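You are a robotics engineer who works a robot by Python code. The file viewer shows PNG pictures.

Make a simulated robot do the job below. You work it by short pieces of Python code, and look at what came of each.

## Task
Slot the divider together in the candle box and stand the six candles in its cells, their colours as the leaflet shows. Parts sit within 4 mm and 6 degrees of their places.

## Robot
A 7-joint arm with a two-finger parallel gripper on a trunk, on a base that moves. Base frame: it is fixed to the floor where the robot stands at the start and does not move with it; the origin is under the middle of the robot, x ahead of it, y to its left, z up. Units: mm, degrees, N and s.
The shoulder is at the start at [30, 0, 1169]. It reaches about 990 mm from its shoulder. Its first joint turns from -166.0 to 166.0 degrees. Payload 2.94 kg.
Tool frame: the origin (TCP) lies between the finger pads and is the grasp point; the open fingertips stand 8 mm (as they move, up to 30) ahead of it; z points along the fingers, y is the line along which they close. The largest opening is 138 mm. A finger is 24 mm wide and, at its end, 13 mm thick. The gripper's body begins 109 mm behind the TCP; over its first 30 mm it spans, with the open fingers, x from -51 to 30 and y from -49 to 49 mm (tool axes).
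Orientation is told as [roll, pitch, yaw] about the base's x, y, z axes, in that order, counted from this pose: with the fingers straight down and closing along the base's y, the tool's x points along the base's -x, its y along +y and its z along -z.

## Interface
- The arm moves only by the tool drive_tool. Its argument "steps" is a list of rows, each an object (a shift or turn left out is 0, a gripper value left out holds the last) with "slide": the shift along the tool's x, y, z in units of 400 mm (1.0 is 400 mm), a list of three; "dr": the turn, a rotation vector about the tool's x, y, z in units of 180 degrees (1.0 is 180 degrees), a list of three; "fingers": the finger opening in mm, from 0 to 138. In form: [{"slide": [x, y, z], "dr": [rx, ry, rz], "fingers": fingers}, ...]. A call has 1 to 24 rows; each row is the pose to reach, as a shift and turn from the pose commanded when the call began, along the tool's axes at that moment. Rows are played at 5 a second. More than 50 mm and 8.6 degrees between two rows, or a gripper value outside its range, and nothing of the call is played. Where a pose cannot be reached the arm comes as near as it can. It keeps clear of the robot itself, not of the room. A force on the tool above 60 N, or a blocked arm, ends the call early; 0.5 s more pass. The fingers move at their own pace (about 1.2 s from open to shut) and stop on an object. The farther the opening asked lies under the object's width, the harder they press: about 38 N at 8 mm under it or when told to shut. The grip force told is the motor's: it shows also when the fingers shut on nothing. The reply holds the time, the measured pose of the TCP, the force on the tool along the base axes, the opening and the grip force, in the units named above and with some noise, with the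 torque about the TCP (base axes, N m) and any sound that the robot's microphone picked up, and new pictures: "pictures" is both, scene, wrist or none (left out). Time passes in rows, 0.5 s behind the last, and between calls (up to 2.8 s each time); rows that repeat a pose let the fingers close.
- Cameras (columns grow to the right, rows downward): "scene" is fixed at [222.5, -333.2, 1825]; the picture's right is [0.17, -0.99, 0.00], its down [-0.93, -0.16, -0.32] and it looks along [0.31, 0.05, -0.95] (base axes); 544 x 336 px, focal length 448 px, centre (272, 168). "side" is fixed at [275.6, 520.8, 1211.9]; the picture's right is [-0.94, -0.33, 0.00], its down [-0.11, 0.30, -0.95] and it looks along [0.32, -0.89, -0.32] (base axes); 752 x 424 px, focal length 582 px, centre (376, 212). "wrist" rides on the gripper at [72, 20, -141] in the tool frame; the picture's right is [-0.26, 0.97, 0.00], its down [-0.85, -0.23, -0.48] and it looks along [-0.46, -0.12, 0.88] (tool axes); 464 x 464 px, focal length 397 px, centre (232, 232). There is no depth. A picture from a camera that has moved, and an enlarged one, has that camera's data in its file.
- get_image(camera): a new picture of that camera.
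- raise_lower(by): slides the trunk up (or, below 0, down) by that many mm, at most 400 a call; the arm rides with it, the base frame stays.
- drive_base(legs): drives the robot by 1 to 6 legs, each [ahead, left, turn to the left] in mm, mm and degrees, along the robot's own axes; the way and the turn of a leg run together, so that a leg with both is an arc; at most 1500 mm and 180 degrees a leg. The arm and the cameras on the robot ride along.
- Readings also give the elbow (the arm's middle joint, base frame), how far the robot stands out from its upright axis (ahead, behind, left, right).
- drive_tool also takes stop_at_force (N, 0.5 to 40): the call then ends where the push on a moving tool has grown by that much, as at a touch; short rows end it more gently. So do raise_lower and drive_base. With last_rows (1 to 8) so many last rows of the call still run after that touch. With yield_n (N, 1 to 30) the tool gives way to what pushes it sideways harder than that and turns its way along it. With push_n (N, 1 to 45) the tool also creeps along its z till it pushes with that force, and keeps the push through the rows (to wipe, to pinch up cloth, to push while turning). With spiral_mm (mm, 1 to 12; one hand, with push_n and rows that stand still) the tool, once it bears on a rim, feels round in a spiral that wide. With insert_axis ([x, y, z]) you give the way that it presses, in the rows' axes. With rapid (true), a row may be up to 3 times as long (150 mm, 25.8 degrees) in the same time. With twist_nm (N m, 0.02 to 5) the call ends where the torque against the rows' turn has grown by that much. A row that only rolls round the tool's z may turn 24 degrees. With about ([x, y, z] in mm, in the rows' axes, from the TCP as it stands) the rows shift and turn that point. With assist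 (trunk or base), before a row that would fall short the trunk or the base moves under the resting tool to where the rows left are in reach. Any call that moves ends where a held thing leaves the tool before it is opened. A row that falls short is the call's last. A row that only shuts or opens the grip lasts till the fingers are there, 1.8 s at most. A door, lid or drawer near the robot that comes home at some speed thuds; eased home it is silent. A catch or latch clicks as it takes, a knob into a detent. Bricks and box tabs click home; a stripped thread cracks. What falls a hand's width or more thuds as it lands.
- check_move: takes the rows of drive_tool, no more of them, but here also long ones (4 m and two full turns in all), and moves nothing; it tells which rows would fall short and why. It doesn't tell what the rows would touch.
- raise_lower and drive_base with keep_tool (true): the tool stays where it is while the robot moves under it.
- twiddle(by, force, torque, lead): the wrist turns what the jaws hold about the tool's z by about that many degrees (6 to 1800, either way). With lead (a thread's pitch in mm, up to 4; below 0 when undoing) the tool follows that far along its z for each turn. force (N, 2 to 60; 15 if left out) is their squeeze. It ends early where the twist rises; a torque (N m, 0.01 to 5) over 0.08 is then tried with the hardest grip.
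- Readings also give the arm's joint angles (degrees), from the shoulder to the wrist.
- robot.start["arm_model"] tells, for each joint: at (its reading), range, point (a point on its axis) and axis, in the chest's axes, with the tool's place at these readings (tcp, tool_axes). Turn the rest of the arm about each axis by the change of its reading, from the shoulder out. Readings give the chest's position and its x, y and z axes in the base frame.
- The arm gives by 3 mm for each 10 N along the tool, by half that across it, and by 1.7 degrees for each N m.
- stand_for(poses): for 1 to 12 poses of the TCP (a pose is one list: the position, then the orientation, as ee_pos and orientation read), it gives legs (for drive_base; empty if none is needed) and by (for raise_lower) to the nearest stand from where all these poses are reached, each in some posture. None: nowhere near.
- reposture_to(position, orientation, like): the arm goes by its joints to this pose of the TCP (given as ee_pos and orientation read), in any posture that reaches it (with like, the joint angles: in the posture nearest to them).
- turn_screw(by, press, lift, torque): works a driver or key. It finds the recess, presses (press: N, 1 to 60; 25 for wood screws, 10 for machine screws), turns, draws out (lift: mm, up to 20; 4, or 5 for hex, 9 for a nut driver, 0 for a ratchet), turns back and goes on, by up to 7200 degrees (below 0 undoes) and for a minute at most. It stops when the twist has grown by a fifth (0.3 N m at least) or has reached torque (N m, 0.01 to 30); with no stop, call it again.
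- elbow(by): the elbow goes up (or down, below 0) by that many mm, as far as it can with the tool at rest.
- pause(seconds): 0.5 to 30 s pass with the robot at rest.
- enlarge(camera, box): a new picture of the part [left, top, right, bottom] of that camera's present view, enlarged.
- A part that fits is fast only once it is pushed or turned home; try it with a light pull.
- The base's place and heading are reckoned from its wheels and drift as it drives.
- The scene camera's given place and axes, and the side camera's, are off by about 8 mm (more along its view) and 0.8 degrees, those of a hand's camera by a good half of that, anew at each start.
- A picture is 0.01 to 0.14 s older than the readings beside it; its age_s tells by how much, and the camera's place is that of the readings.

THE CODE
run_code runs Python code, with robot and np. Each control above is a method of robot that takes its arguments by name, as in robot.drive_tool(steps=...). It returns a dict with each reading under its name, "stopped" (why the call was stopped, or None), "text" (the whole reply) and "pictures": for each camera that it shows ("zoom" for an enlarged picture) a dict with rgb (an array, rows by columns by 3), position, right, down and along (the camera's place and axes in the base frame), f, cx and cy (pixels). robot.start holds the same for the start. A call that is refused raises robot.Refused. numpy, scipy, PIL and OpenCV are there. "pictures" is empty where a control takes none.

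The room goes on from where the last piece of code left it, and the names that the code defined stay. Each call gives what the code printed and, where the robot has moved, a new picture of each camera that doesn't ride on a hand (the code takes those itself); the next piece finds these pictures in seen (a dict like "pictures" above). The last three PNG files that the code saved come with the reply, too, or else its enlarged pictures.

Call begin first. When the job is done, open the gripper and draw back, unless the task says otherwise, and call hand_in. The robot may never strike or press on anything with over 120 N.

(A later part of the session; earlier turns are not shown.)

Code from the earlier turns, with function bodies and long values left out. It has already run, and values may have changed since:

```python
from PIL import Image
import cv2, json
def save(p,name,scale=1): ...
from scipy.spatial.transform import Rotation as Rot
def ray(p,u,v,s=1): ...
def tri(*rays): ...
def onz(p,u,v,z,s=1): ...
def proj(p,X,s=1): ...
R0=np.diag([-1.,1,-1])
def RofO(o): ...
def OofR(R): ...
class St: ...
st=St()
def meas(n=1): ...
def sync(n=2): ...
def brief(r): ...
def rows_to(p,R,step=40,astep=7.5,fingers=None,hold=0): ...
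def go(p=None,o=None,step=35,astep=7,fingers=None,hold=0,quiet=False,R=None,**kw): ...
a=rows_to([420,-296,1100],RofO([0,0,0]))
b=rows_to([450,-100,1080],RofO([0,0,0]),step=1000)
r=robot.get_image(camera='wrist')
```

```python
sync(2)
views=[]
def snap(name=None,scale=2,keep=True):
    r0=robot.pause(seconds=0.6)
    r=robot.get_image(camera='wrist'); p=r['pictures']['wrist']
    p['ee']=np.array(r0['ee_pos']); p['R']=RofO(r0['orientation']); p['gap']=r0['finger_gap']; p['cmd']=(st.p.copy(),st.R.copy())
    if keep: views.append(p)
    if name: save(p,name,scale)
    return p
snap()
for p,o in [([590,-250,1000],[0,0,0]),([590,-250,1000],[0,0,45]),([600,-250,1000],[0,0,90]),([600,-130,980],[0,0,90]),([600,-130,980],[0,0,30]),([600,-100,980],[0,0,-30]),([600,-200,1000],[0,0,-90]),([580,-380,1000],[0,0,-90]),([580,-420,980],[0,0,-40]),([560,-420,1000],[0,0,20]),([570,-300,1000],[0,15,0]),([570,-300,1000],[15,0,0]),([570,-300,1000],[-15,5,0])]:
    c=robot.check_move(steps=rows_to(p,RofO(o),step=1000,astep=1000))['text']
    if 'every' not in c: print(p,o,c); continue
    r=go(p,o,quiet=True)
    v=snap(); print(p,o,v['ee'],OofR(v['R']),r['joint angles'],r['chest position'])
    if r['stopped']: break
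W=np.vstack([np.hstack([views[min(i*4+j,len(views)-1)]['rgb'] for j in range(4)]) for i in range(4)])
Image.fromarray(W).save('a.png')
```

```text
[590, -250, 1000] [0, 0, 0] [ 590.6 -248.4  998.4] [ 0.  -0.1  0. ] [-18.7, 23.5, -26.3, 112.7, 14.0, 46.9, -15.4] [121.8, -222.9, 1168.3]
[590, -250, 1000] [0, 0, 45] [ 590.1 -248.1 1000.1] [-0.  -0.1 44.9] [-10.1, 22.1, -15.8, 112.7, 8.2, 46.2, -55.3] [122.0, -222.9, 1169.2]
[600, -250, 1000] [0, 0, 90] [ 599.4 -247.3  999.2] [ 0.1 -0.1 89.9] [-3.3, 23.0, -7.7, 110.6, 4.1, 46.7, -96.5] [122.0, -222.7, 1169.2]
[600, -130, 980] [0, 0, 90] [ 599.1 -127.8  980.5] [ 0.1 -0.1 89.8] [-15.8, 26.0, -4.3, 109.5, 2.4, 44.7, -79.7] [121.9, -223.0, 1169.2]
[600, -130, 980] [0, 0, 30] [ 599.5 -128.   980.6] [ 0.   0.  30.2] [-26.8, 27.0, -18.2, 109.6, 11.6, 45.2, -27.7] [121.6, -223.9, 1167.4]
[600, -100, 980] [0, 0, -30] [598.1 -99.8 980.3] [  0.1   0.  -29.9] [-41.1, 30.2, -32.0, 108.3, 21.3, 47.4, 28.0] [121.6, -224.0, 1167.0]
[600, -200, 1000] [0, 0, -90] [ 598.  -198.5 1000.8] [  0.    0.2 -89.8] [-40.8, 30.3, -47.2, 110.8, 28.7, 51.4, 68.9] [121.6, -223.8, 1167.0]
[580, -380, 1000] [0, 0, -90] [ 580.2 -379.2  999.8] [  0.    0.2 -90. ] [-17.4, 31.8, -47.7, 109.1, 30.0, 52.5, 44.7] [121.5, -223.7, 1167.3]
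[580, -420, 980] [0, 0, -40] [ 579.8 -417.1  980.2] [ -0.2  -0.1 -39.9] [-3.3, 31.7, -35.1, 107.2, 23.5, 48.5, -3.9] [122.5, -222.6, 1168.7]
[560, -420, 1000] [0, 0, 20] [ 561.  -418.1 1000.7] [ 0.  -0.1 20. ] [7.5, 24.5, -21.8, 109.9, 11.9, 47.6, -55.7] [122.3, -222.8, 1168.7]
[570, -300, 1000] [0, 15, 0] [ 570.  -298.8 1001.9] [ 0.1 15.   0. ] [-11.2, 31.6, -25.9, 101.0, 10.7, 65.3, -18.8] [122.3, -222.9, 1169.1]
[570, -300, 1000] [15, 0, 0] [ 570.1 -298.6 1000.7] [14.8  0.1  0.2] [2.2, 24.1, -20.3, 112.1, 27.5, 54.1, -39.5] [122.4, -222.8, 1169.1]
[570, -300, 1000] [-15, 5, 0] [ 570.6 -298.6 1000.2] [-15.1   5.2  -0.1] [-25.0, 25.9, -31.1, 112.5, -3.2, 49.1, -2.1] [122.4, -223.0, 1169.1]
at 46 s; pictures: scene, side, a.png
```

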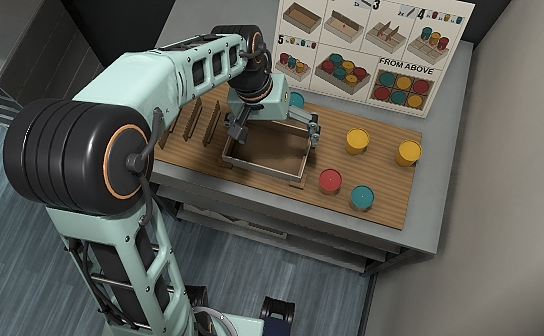

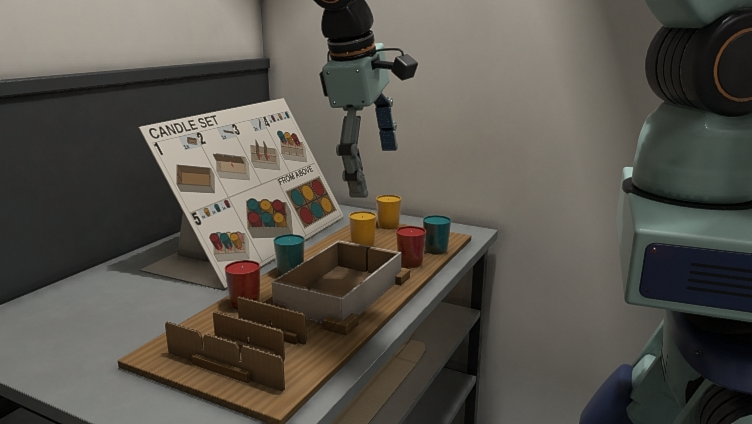

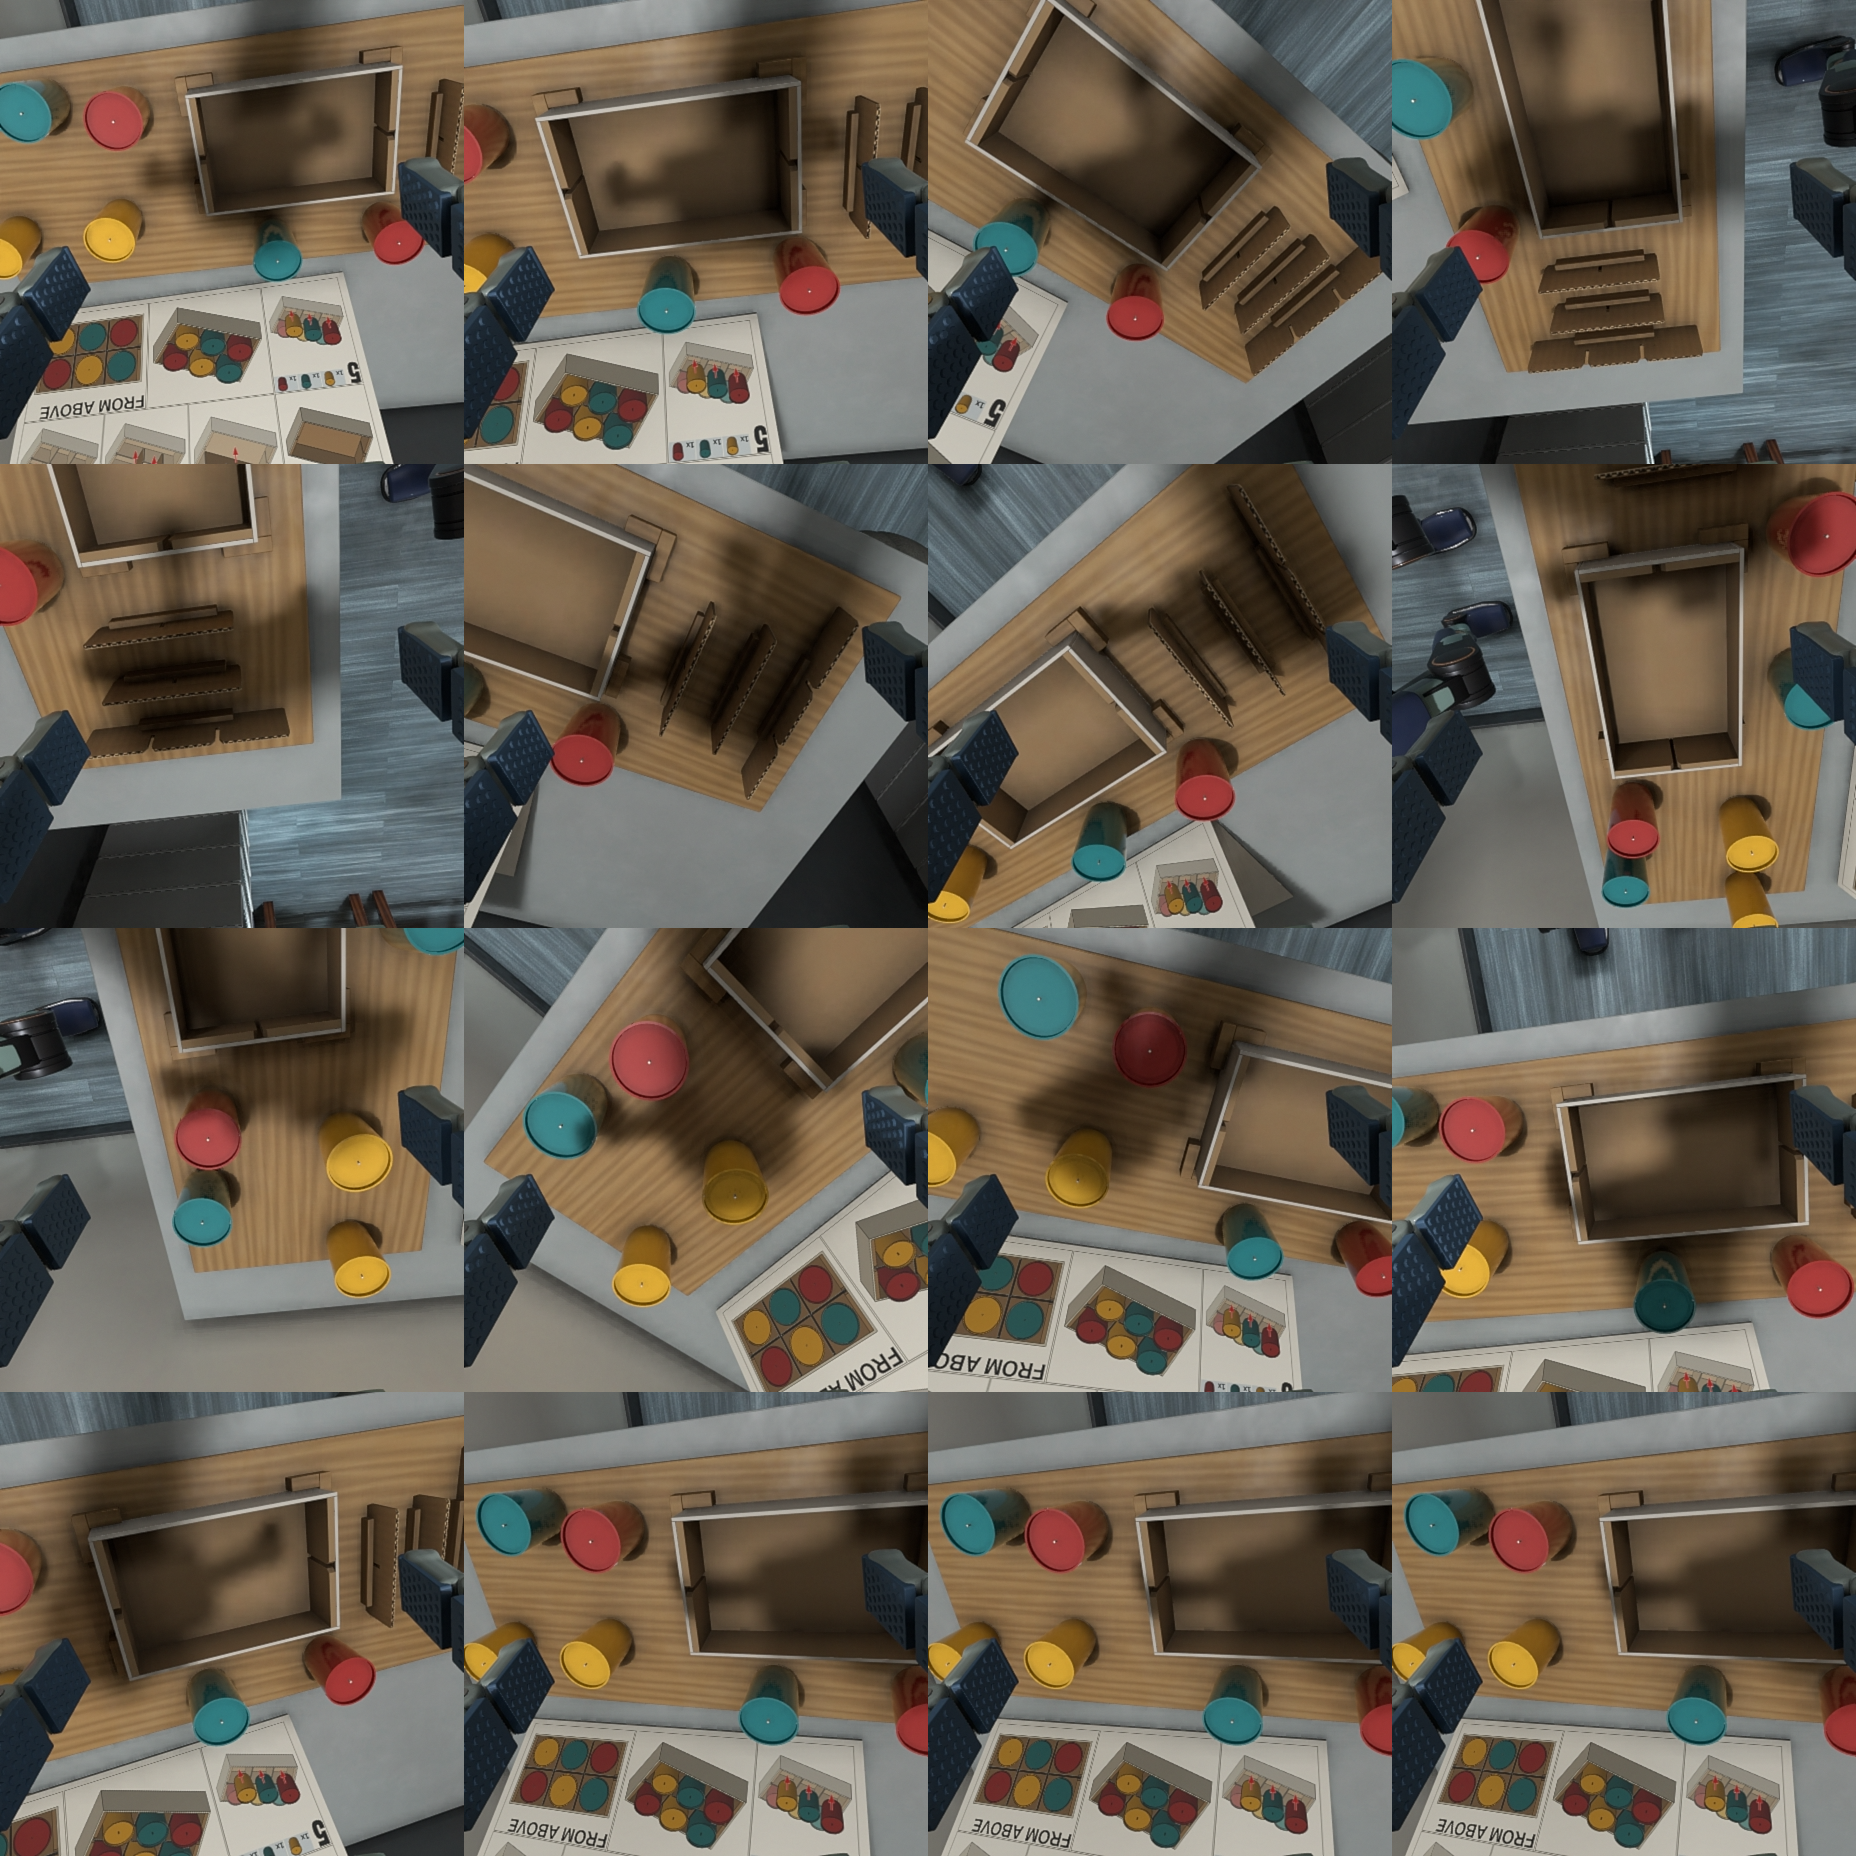

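```python
from scipy.optimize import least_squares
from scipy import ndimage as ndi
wk={0:dict(T2=(21,113),R2=(113,122),Y1=(110,240),T1=(277,261),R1=(399,243)),1:dict(T1=(202,311),R1=(345,291)),2:dict(T1=(78,249),R1=(207,319)),3:dict(T1=(21,101),R1=(85,258)),5:dict(R1=(117,297)),6:dict(T1=(171,397),R1=(277,335)),7:dict(R1=(435,72),R2=(241,375),T2=(233,427),Y1=(360,388)),8:dict(R2=(208,212),T2=(202,294),Y1=(358,234),Y2=(362,348)),9:dict(R2=(185,134),T2=(96,198),Y1=(271,268),Y2=(177,356)),10:dict(T2=(110,71),R2=(222,123),Y1=(150,252),T1=(325,330),R1=(455,349)),11:dict(R2=(80,202),T1=(272,378),R1=(428,362),Y1=(69,340)),12:dict(T1=(220,330),R1=(351,290)),13:dict(T2=(40,133),R2=(126,150),Y1=(122,272),T1=(304,330))}
def wick(p,u,v,w=4):
    g=p['rgb'].astype(float).sum(2)
    u=int(round(u));v=int(round(v))
    a=g[v-w:v+w+1,u-w:u+w+1]; a=a-np.median(a)
    j,i=np.unravel_index(np.argmax(a),a.shape); u2=u-w+i; v2=v-w+j
    b=g[v2-1:v2+2,u2-1:u2+2]-np.median(g[v-w:v+w+1,u-w:u+w+1]); b=np.clip(b,0,None)
    yy,xx=np.mgrid[-1:2,-1:2]
    return np.array([u2+(b*xx).sum()/b.sum()+0.5,v2+(b*yy).sum()/b.sum()+0.5]),a.max()
obs=[]
for i,d in wk.items():
    for n,uv in d.items():
        q,m=wick(views[i],*uv); obs.append((i,n,q))
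# nominal mount in tool frame
Ms=[];Ts=[]
for v in views:
    C=np.array([v['right'],v['down'],v['along']]).T
    Ms.append(v['R'].T@C); Ts.append(v['R'].T@(v['position']-v['ee']))
M0=Rot.from_matrix(np.array(Ms)).mean().as_matrix(); T0=np.mean(Ts,0); print(M0,T0,np.std(Ts,0))
def camof(v,c,d=np.zeros(6)):
    C=np.array([v['right'],v['down'],v['along']]).T
    Rt=C@M0.T; pt=v['position']-Rt@T0
    Rt=Rot.from_rotvec(d[3:],degrees=True).as_matrix()@Rt; pt=pt+d[:3]
    C2=Rt@M0@Rot.from_rotvec(c[3:6],degrees=True).as_matrix()
    q=dict(v); q.update(position=pt+Rt@(T0+c[:3]),right=C2[:,0],down=C2[:,1],along=C2[:,2],f=v['f']*(1+c[6]/100),tp=pt,tR=Rt)
    return q
names=['R1','T1','Y1','Y2','R2','T2']
X0=np.array([[729,-175,853],[721,-300,853],[651,-463,853],[640,-587,853],[540,-414,853],[513,-490,853]],float)
def res(x):
    c=x[:7];X=x[7:].reshape(-1,3); cs=[camof(v,c) for v in views]
    return np.concatenate([proj(cs[i],X[names.index(n)])-q for i,n,q in obs]+[c[:3]/10,c[3:6]/1,c[6:]/0.5])
s=least_squares(res,np.r_[np.zeros(7),X0.ravel()],loss='soft_l1')
print(s.x[:7],s.x[7:].reshape(-1,3),np.sqrt(np.mean(s.fun**2)))
for (i,n,q),e in zip(obs,s.fun.reshape(-1)[:2*len(obs)].reshape(-1,2)): print(i,n,e,end='; ')
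cal=s.x[:7].copy(); XW=s.x[7:].reshape(-1,3).copy()
```

```text
[[-0.26 -0.85 -0.46]
 [ 0.97 -0.23 -0.12]
 [ 0.   -0.48  0.88]] [  72.4    19.11 -141.04] [0.86 1.23 0.64]
[ 1.97  1.73 -3.53  0.5  -0.12  0.1  -0.07] [[ 744.54 -187.9   859.38]
 [ 732.38 -316.01  860.28]
 [ 660.37 -479.46  860.86]
 [ 647.1  -599.06  866.01]
 [ 548.27 -426.75  860.87]
 [ 519.97 -503.01  861.21]] 0.578990025042342
0 T2 [0.03 0.01]; 0 R2 [-0.08 -0.17]; 0 Y1 [-0.22 -0.31]; 0 T1 [-0.79  0.08]; 0 R1 [-0.92 -0.03]; 1 T1 [0.21 0.39]; 1 R1 [-0.09  0.11]; 2 T1 [ 0.65 -0.97]; 2 R1 [ 0.26 -1.25]; 3 T1 [0.06 0.52]; 3 R1 [0.17 0.2 ]; 5 R1 [-0.17  0.73]; 6 T1 [ 0.12 -0.52]; 6 R1 [ 0.25 -0.53]; 7 R1 [-0.28  0.04]; 7 R2 [-0.06  0.08]; 7 T2 [0.12 0.47]; 7 Y1 [-0.06  0.24]; 8 R2 [ 0.56 -1.34]; 8 T2 [ 0.41 -0.71]; 8 Y1 [ 0.61 -1.29]; 8 Y2 [-0.03 -0.07]; 9 R2 [-0.69  0.2 ]; 9 T2 [-0.71  0.53]; 9 Y1 [-0.69  0.2 ]; 9 Y2 [-0.01  0.07]; 10 T2 [0.24 0.07]; 10 R2 [0.6  0.08]; 10 Y1 [0.56 0.06]; 10 T1 [0.15 0.08]; 10 R1 [ 0.09 -0.35]; 11 R2 [-0.86  0.95]; 11 T1 [-0.77  1.28]; 11 R1 [-0.33  0.97]; 11 Y1 [-0.63  0.86]; 12 T1 [1.44 0.56]; 12 R1 [1.71 0.35]; 13 T2 [ 0.28 -0.47]; 13 R2 [ 0.14 -0.67]; 13 Y1 [ 0.23 -0.93]; 13 T1 [-1.02 -0.91];
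at 46 s; pictures: none, as the robot has not moved
```

```python
for v,T,M in zip(views,Ts,Ms):
    q=camof(v,cal)
    print(T, v['R']@(T-np.array([72,20,-141])), Rot.from_matrix(M0.T@M).as_rotvec(degrees=True), 'ee-cmd',v['ee']-v['cmd'][0], 'cam-cmd', q['tp']-v['cmd'][0])
for k in range(5):
    r=robot.pause(seconds=1); p=robot.get_image(camera='wrist')['pictures']['wrist']
    print(r['ee_pos'],r['orientation'],r['robot x, y, heading'],p['position'],p['along'].tolist(),wick(p,126,150)[0],wick(p,304,330)[0])
print(robot.get_image(camera='wrist').keys())
```

```text
[  71.55   19.8  -141.73] [ 0.45 -0.2   0.73] [ 0.09  0.1  -0.03] ee-cmd [0. 0. 0.] cam-cmd [0.71 1.01 0.57]
[  73.35   18.   -142.43] [-1.35 -2.    1.43] [0.05 0.02 0.01] ee-cmd [ 0.6  1.6 -1.6] cam-cmd [-0.44  0.59 -0.28]
[  72.69   18.47 -142.03] [ 0.59 -1.57  1.03] [ 0.03 -0.11  0.06] ee-cmd [0.1 1.9 0.1] cam-cmd [0.43 0.95 1.05]
[  74.39   18.02 -140.7 ] [ 1.98 -2.39 -0.31] [ 0.1  -0.04  0.04] ee-cmd [-0.6  2.7 -0.8] cam-cmd [ 0.53  0.44 -1.29]
[  72.02   19.59 -140.69] [ 0.41 -0.02 -0.31] [ 0.02 -0.01 -0.16] ee-cmd [-0.9  2.2  0.5] cam-cmd [-1.38  2.53  0.12]
[  72.94   18.61 -140.5 ] [-0.11 -1.67 -0.5 ] [-0.02  0.09  0.04] ee-cmd [-0.5  2.   0.6] cam-cmd [-0.74  1.55  0.09]
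[  71.05   21.1  -140.96] [ 1.37  0.48 -0.03] [-0.09 -0.07 -0.19] ee-cmd [-1.9  0.2  0.3] cam-cmd [0.27 0.97 0.33]
[  72.81   22.15 -140.15] [ 2.15  0.82 -0.85] [-0.07 -0.04  0.06] ee-cmd [-2.   1.5  0.8] cam-cmd [ 0.88  1.79 -0.  ]
[  71.29   19.2  -140.85] [-0.8  -0.71 -0.15] [ 0.    0.   -0.07] ee-cmd [ 0.2  0.8 -0.2] cam-cmd [ 0.29 -0.3  -0.4 ]
[  71.82   19.29 -140.99] [-0.32 -0.66 -0.  ] [0.   0.01 0.09] ee-cmd [-0.2  2.9  0.2] cam-cmd [0.39 2.68 0.14]
[  72.33   18.43 -140.33] [ 0.23 -1.58 -0.67] [-0.   -0.06  0.03] ee-cmd [1.  1.9 0.7] cam-cmd [ 1.32  1.12 -0.  ]
[  72.86   19.25 -140.91] [-0.86 -0.75  0.14] [-0.05  0.06 -0.04] ee-cmd [0.  1.2 1.9] cam-cmd [-0.31  1.47  1.91]
[  71.81   18.1  -140.72] [ 0.19 -1.77 -0.76] [-0.03  0.01  0.06] ee-cmd [0.1 1.4 0.7] cam-cmd [0.76 0.51 0.17]
[  72.67   17.51 -141.61] [-0.56 -2.24  1.29] [-0.03  0.03  0.11] ee-cmd [0.6 1.4 0.2] cam-cmd [0.52 0.08 1.2 ]
[570.6, -298.6, 1000.2] [-15.1, 5.2, -0.1] [119.3, -218.1, 0.0] [ 510.3 -244.7 1138.4] [0.3827, -0.3497, -0.8551] [126.27 150.16] [303.84 330.22]
[570.5, -298.6, 1000.2] [-15.1, 5.2, -0.1] [119.3, -218.1, 0.0] [ 510.3 -244.7 1138.4] [0.3827, -0.3497, -0.8552] [126.26 150.17] [303.84 330.23]
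[570.5, -298.6, 1000.2] [-15.1, 5.2, -0.1] [119.3, -218.1, 0.0] [ 510.3 -244.7 1138.4] [0.3827, -0.3497, -0.8552] [126.26 150.16] [303.84 330.23]
[570.5, -298.6, 1000.2] [-15.1, 5.2, -0.1] [119.3, -218.1, 0.0] [ 510.3 -244.7 1138.4] [0.3827, -0.3498, -0.8552] [126.26 150.17] [303.86 330.25]
[570.5, -298.6, 1000.2] [-15.1, 5.2, -0.1] [119.3, -218.1, 0.0] [ 510.3 -244.7 1138.4] [0.3827, -0.3497, -0.8551] [126.26 150.16] [303.84 330.22]
dict_keys(['stopped', 'text', 'taken', 'pictures'])
at 51 s; pictures: scene, side
```

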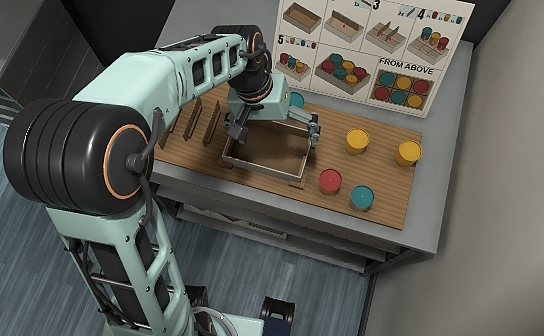

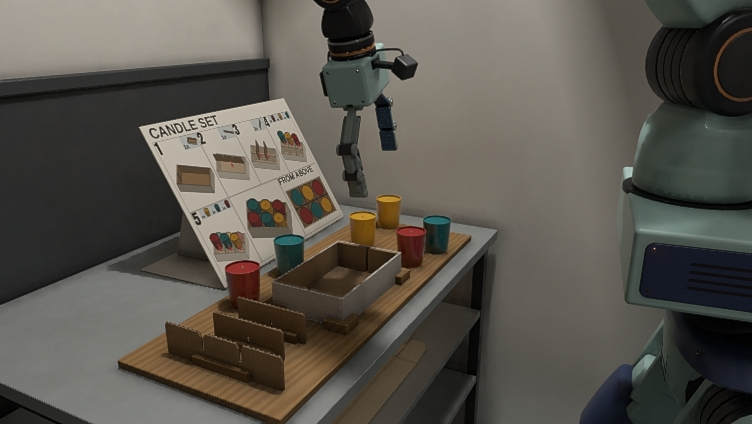

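```python
def samp(g,uv): return ndi.map_coordinates(g,[uv[...,1]-0.5,uv[...,0]-0.5],order=1,mode='nearest')
def boxpts(b):
    cx,cy,z,a,hw,hl=b; ex=np.array([np.cos(np.radians(a)),np.sin(np.radians(a)),0]); ey=np.array([-ex[1],ex[0],0]); c=np.array([cx,cy,z])
    return [c+ex*hw+ey*hl,c+ex*hw-ey*hl,c-ex*hw-ey*hl,c-ex*hw+ey*hl]
cs=[camof(v,cal) for v in views]
man={0:[(394,192),(207,215),(187,96),(401,65)],1:[(337,231),(117,257),(74,119),(336,82)],7:[(351,82),(349,300),(222,313),(185,106)],12:[(339,235),(132,287),(91,146),(335,101)]}
for k in range(4): print(tri(*[ray(cs[i],*man[i][k]) for i in man]))
def overlay(q,segs,name=None,s=2,pts=[],col=(0,255,0)):
    im=cv2.resize(q['rgb'],None,fx=s,fy=s,interpolation=cv2.INTER_CUBIC)
    for a,b in segs:
        A=proj(q,a,s)-0.5;B=proj(q,b,s)-0.5
        cv2.line(im,tuple(int(x*16) for x in A),tuple(int(x*16) for x in B),col,1,cv2.LINE_AA,4)
    for a in pts:
        A=proj(q,a,s)-0.5; cv2.circle(im,tuple(int(x*16) for x in A),32,(255,0,255),1,cv2.LINE_AA,4)
    if name: Image.fromarray(im).save(name)
    return im
```

```text
(array([ 693.93, -182.82,  839.51]), [1.3233616108715942, 0.574868987900542, 0.25287639989280575, 0.7510845561724515])
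(array([ 666.64, -376.01,  842.69]), [0.5192315191197685, 0.39836648479695186, 0.19800237740963175, 0.34869980753096114])
(array([ 546.21, -359.13,  843.06]), [1.0671715639327015, 0.5054273188061768, 0.8328235416856937, 0.8335529244671596])
(array([ 572.38, -166.88,  839.17]), [1.182164128004474, 0.5241790405730198, 0.7605939393520957, 1.046718266306324])
at 51 s; pictures: none, as the robot has not moved
```

```python
def ridge_obs(q,b,w=5,n=14,lo=0.08,hi=0.92):
    rgb=q['rgb'].astype(float); g=rgb[...,2]; P=boxpts(b); out=[]
    for k in range(4):
        A,B=P[k],P[(k+1)%4]
        for t in np.linspace(lo,hi,n):
            X=A+(B-A)*t; uv=proj(q,X); d=proj(q,X+(B-A)*0.01)-uv; d/=np.linalg.norm(d); nn=np.array([-d[1],d[0]])
            if min(uv)<8 or max(uv)>456: continue
            ss=np.arange(-w-3,w+3.01,0.25)
            G=uv+ss[None,:,None]*nn+np.arange(-2,2.1,1)[:,None,None]*d
            pr=samp(g,G).mean(0); rr=samp(rgb[...,0],G).mean(0)
            j=np.argmax(np.where(abs(ss)<=w,pr,0))
            if pr[j]<70 or pr[j]<0.8*rr[j] or pr[j]>1.15*rr[j]: continue
            # strongest rise and fall around the ridge
            dp=np.gradient(ndi.gaussian_filter1d(pr,1))
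            l=max(0,j-20)+np.argmax(dp[max(0,j-20):j+1]); h=j+np.argmin(dp[j:j+21])
            if dp[l]<2.0 or dp[h]>-2.0: continue
            lv=pr[max(0,l-6)]; hv=pr[min(len(pr)-1,h+6)]
            if max(lv,hv)>0.62*pr[j]: continue
            wd=(ss[h]-ss[l]); exp=np.linalg.norm(proj(q,X+np.cross([0,0,1],(B-A)/np.linalg.norm(B-A))*2.5)-uv)
            if wd>max(exp*1.5,2.8): continue
            out.append((k,uv+nn*(ss[l]+ss[h])/2,wd/exp*2.5))
    return out
def line_res(q,b,ob):
    P=boxpts(b); U=[proj(q,X) for X in P]; r=[]
    for k,uv,_ in ob:
        d=U[(k+1)%4]-U[k]; d/=np.linalg.norm(d); r.append(d[0]*(uv-U[k])[1]-d[1]*(uv-U[k])[0])
    return np.array(r)
box=np.array([619.8,-271.2,842,-7.8,60,96.5]); NV=len(views); dv=np.zeros((NV,6))
for it in range(3):
    ro=[ridge_obs(camof(v,cal,dv[i]),box,w=5 if it==0 else 3) for i,v in enumerate(views)]
    def res(x):
        c=x[:7];X=x[7:25].reshape(-1,3);b=x[25:31];d=x[31:].reshape(-1,6); cs=[camof(v,c,d[i]) for i,v in enumerate(views)]
        return np.concatenate([(proj(cs[i],X[names.index(n)])-q)/0.3 for i,n,q in obs]+[line_res(cs[i],b,ro[i])/0.5 for i in range(NV)]+[c[:3]/5,c[3:6]/0.5,c[6:]/0.2,(d[:,:3]/0.6).ravel(),(d[:,3:]/0.07).ravel()])
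    s=least_squares(res,np.r_[cal,XW.ravel(),box,dv.ravel()],loss='soft_l1')
    cal=s.x[:7];XW=s.x[7:25].reshape(-1,3);box=s.x[25:31];dv=s.x[31:].reshape(-1,6)
    print(cal,box,np.sqrt(np.mean(s.fun**2)),[len(o) for o in ro])
print(XW, np.median([o[2] for oo in ro for o in oo]))
for i,v in enumerate(views):
    q=camof(v,cal,dv[i]); print(i,dv[i],'true-ee',q['tp']-v['ee'],'true-cmd',q['tp']-v['cmd'][0],Rot.from_matrix(q['tR']@v['cmd'][1].T).as_rotvec(degrees=True))
P=boxpts(box)
ims=[overlay(camof(views[i],cal,dv[i]),[(P[k],P[(k+1)%4]) for k in range(4)],pts=list(XW)) for i in (1,2,7,12)]
Image.fromarray(np.vstack([np.hstack(ims[:2]),np.hstack(ims[2:])])).save('a.png')
```

```text
[ 2.56  0.57 -0.84  0.48  0.12  0.02  0.02] [ 618.92 -271.72  842.29   -7.59   59.97   96.12] 0.30156505325305827 [50, 50, 40, 28, 20, 29, 43, 52, 20, 20, 36, 44, 49, 32]
[ 2.54  0.55 -0.86  0.48  0.13  0.01  0.02] [ 618.92 -271.72  842.27   -7.58   59.98   96.13] 0.2961684289205471 [51, 50, 42, 28, 20, 29, 42, 52, 20, 20, 36, 44, 48, 32]
[ 2.54  0.56 -0.86  0.48  0.12  0.01  0.02] [ 618.92 -271.72  842.28   -7.59   59.98   96.12] 0.296016346903615 [51, 50, 42, 28, 20, 29, 42, 52, 20, 20, 36, 44, 48, 32]
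[[ 743.86 -187.43  857.25]
 [ 732.29 -315.43  857.31]
 [ 660.68 -479.79  857.68]
 [ 649.32 -604.04  858.09]
 [ 548.22 -427.36  857.6 ]
 [ 520.1  -503.67  857.62]] 2.8887677725161907
0 [-0.36 -0.65 -0.25 -0.02 -0.   -0.04] true-ee [0.35 0.36 0.32] true-cmd [0.35 0.36 0.32] [0.06 0.07 0.04]
1 [ 0.52  0.13 -0.38 -0.    0.    0.01] true-ee [-0.52 -0.88  0.94] true-cmd [ 0.08  0.72 -0.66] [ 0.03 -0.06  0.01]
2 [-0.54  0.23 -0.65  0.01  0.04  0.01] true-ee [-0.2  -0.72  0.3 ] true-cmd [-0.1   1.18  0.4 ] [ 0.01 -0.04 -0.19]
3 [-0.31  0.53  0.46  0.02  0.01  0.  ] true-ee [ 0.81 -1.74 -0.03] true-cmd [ 0.21  0.96 -0.83] [ 0.02  0.12 -0.15]
4 [ 0.42 -1.21  0.1  -0.02 -0.01 -0.01] true-ee [-0.06 -0.89 -0.28] true-cmd [-0.96  1.31  0.22] [ 0.04  0.01 -0.07]
5 [ 0.43  0.12  0.25  0.   -0.02 -0.01] true-ee [ 0.19 -0.33 -0.26] true-cmd [-0.31  1.67  0.34] [ 0.1  -0.01  0.2 ]
6 [-0.4   0.2  -0.33  0.05  0.01 -0.04] true-ee [ 1.77  0.97 -0.3 ] true-cmd [-0.13  1.17  0.  ] [-0.03  0.    0.19]
7 [-0.47 -0.19  0.07  0.    0.02 -0.01] true-ee [ 2.42  0.1  -0.74] true-cmd [0.42 1.6  0.06] [0.14 0.04 0.12]
8 [ 0.59  0.56 -0.05 -0.   -0.01  0.03] true-ee [ 0.68 -0.54 -0.24] true-cmd [ 0.88  0.26 -0.44] [0.21 0.02 0.09]
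9 [-0.17 -0.7  -0.04 -0.01  0.01  0.01] true-ee [ 0.42 -0.92 -0.09] true-cmd [0.22 1.98 0.11] [-0.2   0.03  0.04]
10 [-0.15 -0.    0.12 -0.01 -0.01  0.02] true-ee [ 0.16 -0.78 -0.58] true-cmd [1.16 1.12 0.12] [-0.02 -0.11 -0.04]
11 [ 0.68 -0.58  1.04 -0.04 -0.01  0.05] true-ee [ 0.38 -0.31  1.04] true-cmd [0.38 0.89 2.94] [ 0.09 -0.07  0.09]
12 [ 0.26  0.6   0.59  0.03 -0.02 -0.  ] true-ee [ 0.92 -0.29  0.07] true-cmd [1.02 1.11 0.77] [-0.14  0.05  0.15]
13 [-0.22  0.16 -0.7   0.03  0.   -0.04] true-ee [-0.3  -1.16  0.3 ] true-cmd [0.3  0.24 0.5 ] [-0.    0.13 -0.21]
at 51 s; pictures: a.png
```

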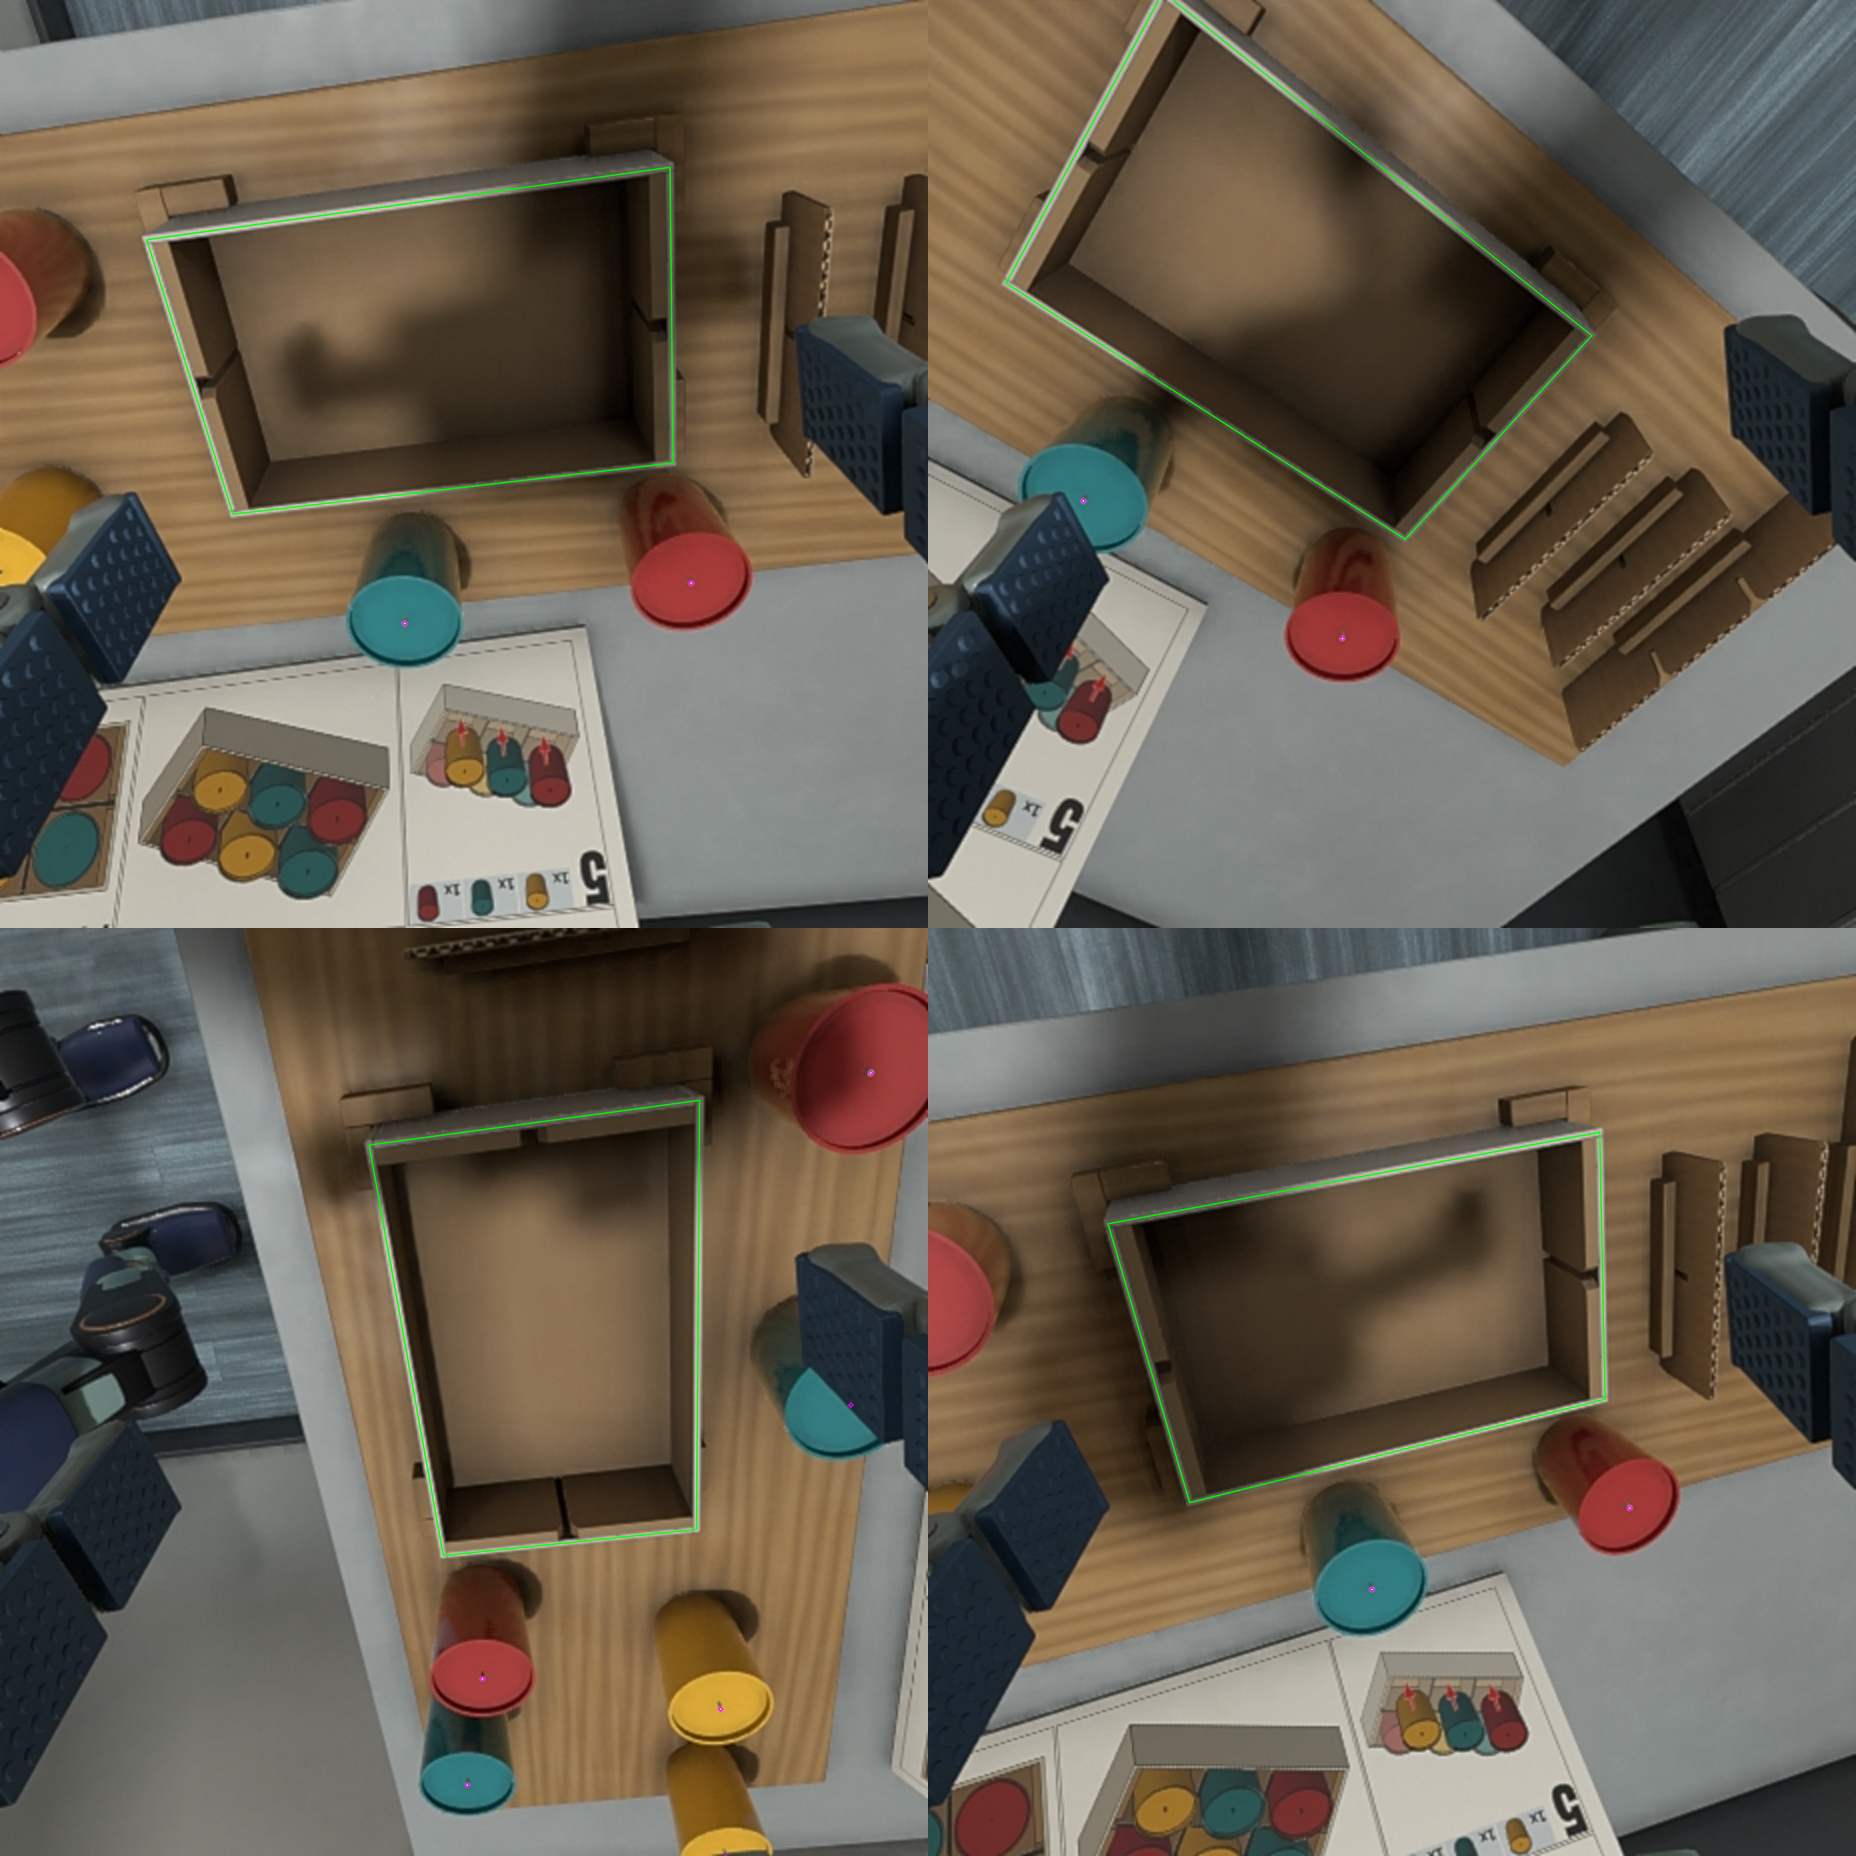

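```python
st.p=st.p+np.array([0.3,1.1,0.2])
BA=box[3]; EX=np.array([np.cos(np.radians(BA)),np.sin(np.radians(BA)),0]); EY=np.array([-EX[1],EX[0],0]); EZ=np.array([0,0,1.]); BC=np.array([box[0],box[1],0])
def B(u,v,z): return BC+EX*u+EY*v+EZ*z
def toB(X): X=np.array(X)-BC; return np.array([X@EX,X@EY,X[2]])
def zoom(q,bx,name=None,s=2):
    z=robot.enlarge(camera='wrist',box=[int(b) for b in bx])['pictures']['zoom']
    o=dict(q); o.update(rgb=z['rgb'],cx=z['cx'],cy=z['cy'],f=z['f']*(1+cal[6]/100))
    if name: save(o,name,s)
    return o
for X in XW: print(toB(X))
go([630,-130,960],[0,0,BA+20])
va=snap(); qa=camof(va,cal); save(va,'a.png',2)
go([665,-90,940],[0,0,BA+90])
vb=snap(); qb=camof(vb,cal); save(vb,'b.png',2)
```

```text
[112.73 100.05 857.25]
[118.15 -28.36 857.31]
[  68.86 -200.73  857.68]
[  74.   -325.4   858.09]
[ -49.54 -163.61  857.6 ]
[ -67.34 -242.97  857.62]
clock:52.8 | ee_pos:[629.5, -129.7, 961.2] | orientation:[0.1, 0.1, 12.5] | wrist_force:[-0.1, -0.9, -0.7] | moment:[0.01, 0.04, 0.0] | finger_gap:138.0 | finger_force:0.1 | joint angles:[-24.2, 32.6, -17.0, 103.8, 12.8, 45.7, -11.7] | stopped: None
   >> joints allow a turn about the tool's z of: [220.0, -220.0]
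clock:56.0 | ee_pos:[663.8, -89.3, 940.3] | orientation:[0.4, 0.0, 82.6] | wrist_force:[-1.0, 0.6, 0.4] | moment:[-0.05, -0.02, 0.02] | finger_gap:138.0 | finger_force:0.1 | joint angles:[-13.6, 38.9, 1.5, 94.4, -1.2, 47.0, -67.0] | stopped: None
   >> joints allow a turn about the tool's z of: [280.0, -150.0]
at 57 s; pictures: scene, side, a.png, b.png
```

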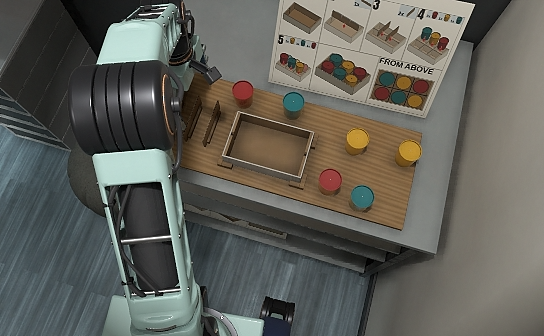

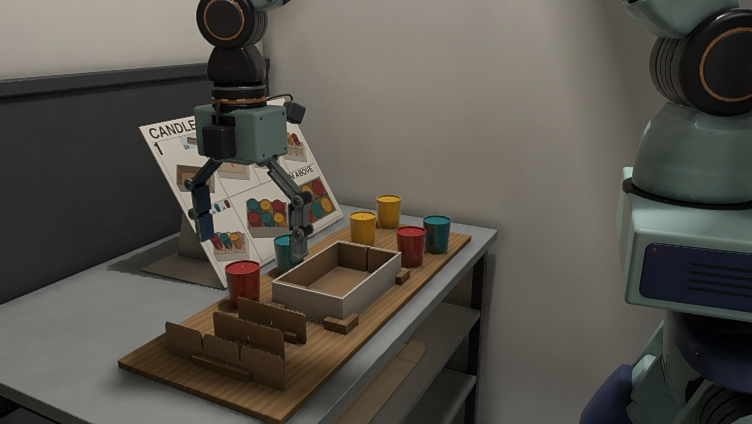

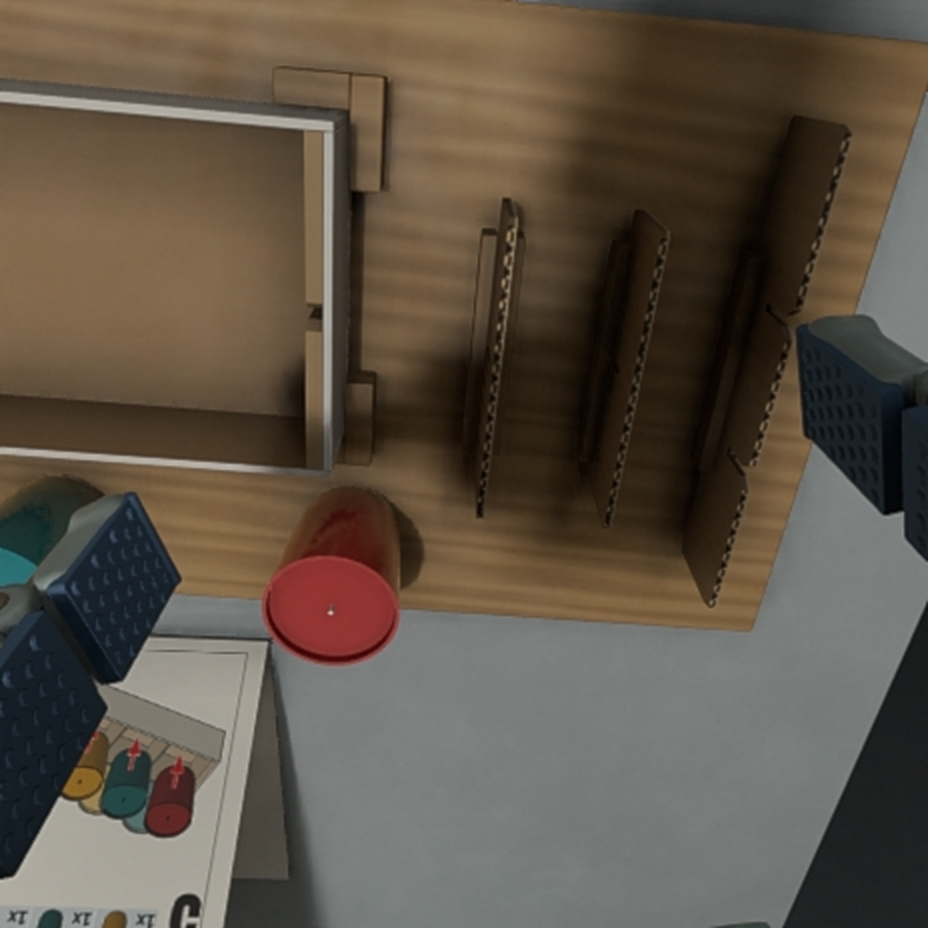

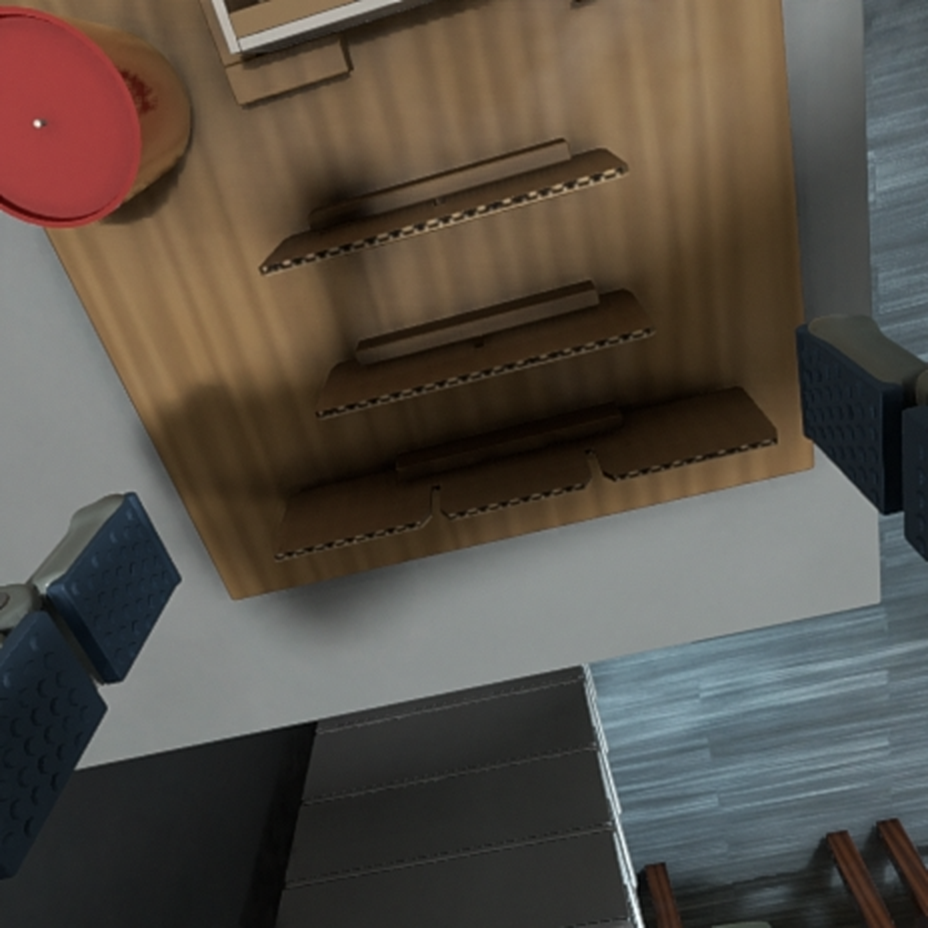

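```python
wicks_on=dict(zip(names,XW))
def refine(v,verbose=True,use_wicks=True,sig=0.6):
    d=np.zeros(6)
    for it in range(2):
        q=camof(v,cal,d); ob=ridge_obs(q,box,w=4,n=24); wo=[]
        if use_wicks:
            for n,X in wicks_on.items():
                uv=proj(q,X)
                if uv.min()>8 and uv.max()<456 and (X-q['position'])@q['along']>0:
                    w,m=wick(v,*uv,w=3)
                    if m>80 and np.linalg.norm(w-uv)<3: wo.append((X,w))
        def res(d):
            q=camof(v,cal,d)
            return np.concatenate([line_res(q,box,ob)/0.5]+[(proj(q,X)-w)/0.4 for X,w in wo]+[d[:3]/sig,d[3:]/0.06])
        s=least_squares(res,d,loss='soft_l1'); d=s.x
    q=camof(v,cal,d)
    if verbose: print('refine',np.bincount([o[0] for o in ob],minlength=4),len(wo),d,'rms',np.sqrt(np.mean(s.fun**2)).round(2),'tcpB',toB(q['tp']),'cmdB',toB(v['cmd'][0]),'eeB',toB(v['ee']),'ori',OofR(q['tR']))
    return q
def rect(q,O,a,b,ra,rb,res=5,grid=10,gain=1.5):
    # plane O + s*a + t*b ; columns s, rows t (top = rb[1])
    s_=np.arange(ra[0],ra[1],1/res)+0.5/res; t_=np.arange(rb[1],rb[0],-1/res)-0.5/res
    X=O+s_[None,:,None]*a+t_[:,None,None]*b
    uv=proj(q,X)-0.5
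    im=cv2.remap(q['rgb'],uv[...,0].astype(np.float32),uv[...,1].astype(np.float32),cv2.INTER_CUBIC)
    im=(255*np.clip(im/255.,0,1)**(1/gain)).astype(np.uint8)
    if grid:
        ov=im.copy()
        for s in np.arange(np.ceil(ra[0]/grid)*grid,ra[1],grid):
            x=int(round((s-ra[0])*res)); cv2.line(ov,(x,0),(x,im.shape[0]),(0,255,255),1)
        for t in np.arange(np.ceil(rb[0]/grid)*grid,rb[1],grid):
            y=int(round((rb[1]-t)*res)); cv2.line(ov,(0,y),(im.shape[1],y),(0,255,255),1)
        im=cv2.addWeighted(im,0.75,ov,0.25,0)
        for s in np.arange(np.ceil(ra[0]/grid)*grid,ra[1],grid):
            cv2.putText(im,'%d'%s,(int((s-ra[0])*res)+2,11),cv2.FONT_HERSHEY_SIMPLEX,0.38,(255,255,255),1,cv2.LINE_AA)
        for t in np.arange(np.ceil(rb[0]/grid)*grid,rb[1],grid):
            cv2.putText(im,'%d'%t,(2,int((rb[1]-t)*res)-2),cv2.FONT_HERSHEY_SIMPLEX,0.38,(255,255,255),1,cv2.LINE_AA)
    return im
qa=refine(va); qb=refine(vb)
for n,a,b in [('S2 near',(512,231),(626,170)),('S2 far',(480,515),(262,270)),('S1 near',(665,231),(653,330)),('S1 far',(607,525),(319,414)),('L near',(847,133),(774,441)),('L far',(712,604),(277,557))]:
    X,e=tri(ray(qa,*a,2),ray(qb,*b,2)); print(n,toB(X),e)
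ims=[rect(q,B(0,0,840.5),EX,EY,(-80,130),(130,260)) for q in (qa,qb)]
Image.fromarray(np.vstack(ims)).save('a.png')
```

```text
refine [13  0 12 24] 1 [ 0.51  0.46 -0.17  0.   -0.01 -0.  ] rms 0.31 tcpB [ -7.97 141.18 960.78] cmdB [ -7.72 141.95 960.  ] eeB [ -8.72 142.62 961.3 ] ori [ 0.26  0.09 12.37]
refine [0 0 0 5] 1 [ 1.21  0.18  0.27 -0.   -0.01  0.02] rms 0.6 tcpB [ 20.75 186.05 940.78] cmdB [ 21.69 186.22 940.  ] eeB [ 20.45 186.45 940.2 ] ori [ 0.24 -0.03 82.41]
S2 near [-35.06 153.8  848.24] [0.5171725000856852, 0.5171725000856675]
S2 far [ 77.08 154.97 835.91] [0.023977247741104084, 0.023977247741109632]
S1 near [-36.99 205.14 838.1 ] [0.2166986237316312, 0.2166986237317847]
S1 far [ 76.05 204.81 838.5 ] [0.03496706251107873, 0.03496706251104462]
L near [-70.97 255.28 838.4 ] [0.24319946175366033, 0.24319946175367085]
L far [110.54 254.75 839.  ] [0.18731174257183292, 0.18731174257168434]
at 57 s; pictures: a.png
```

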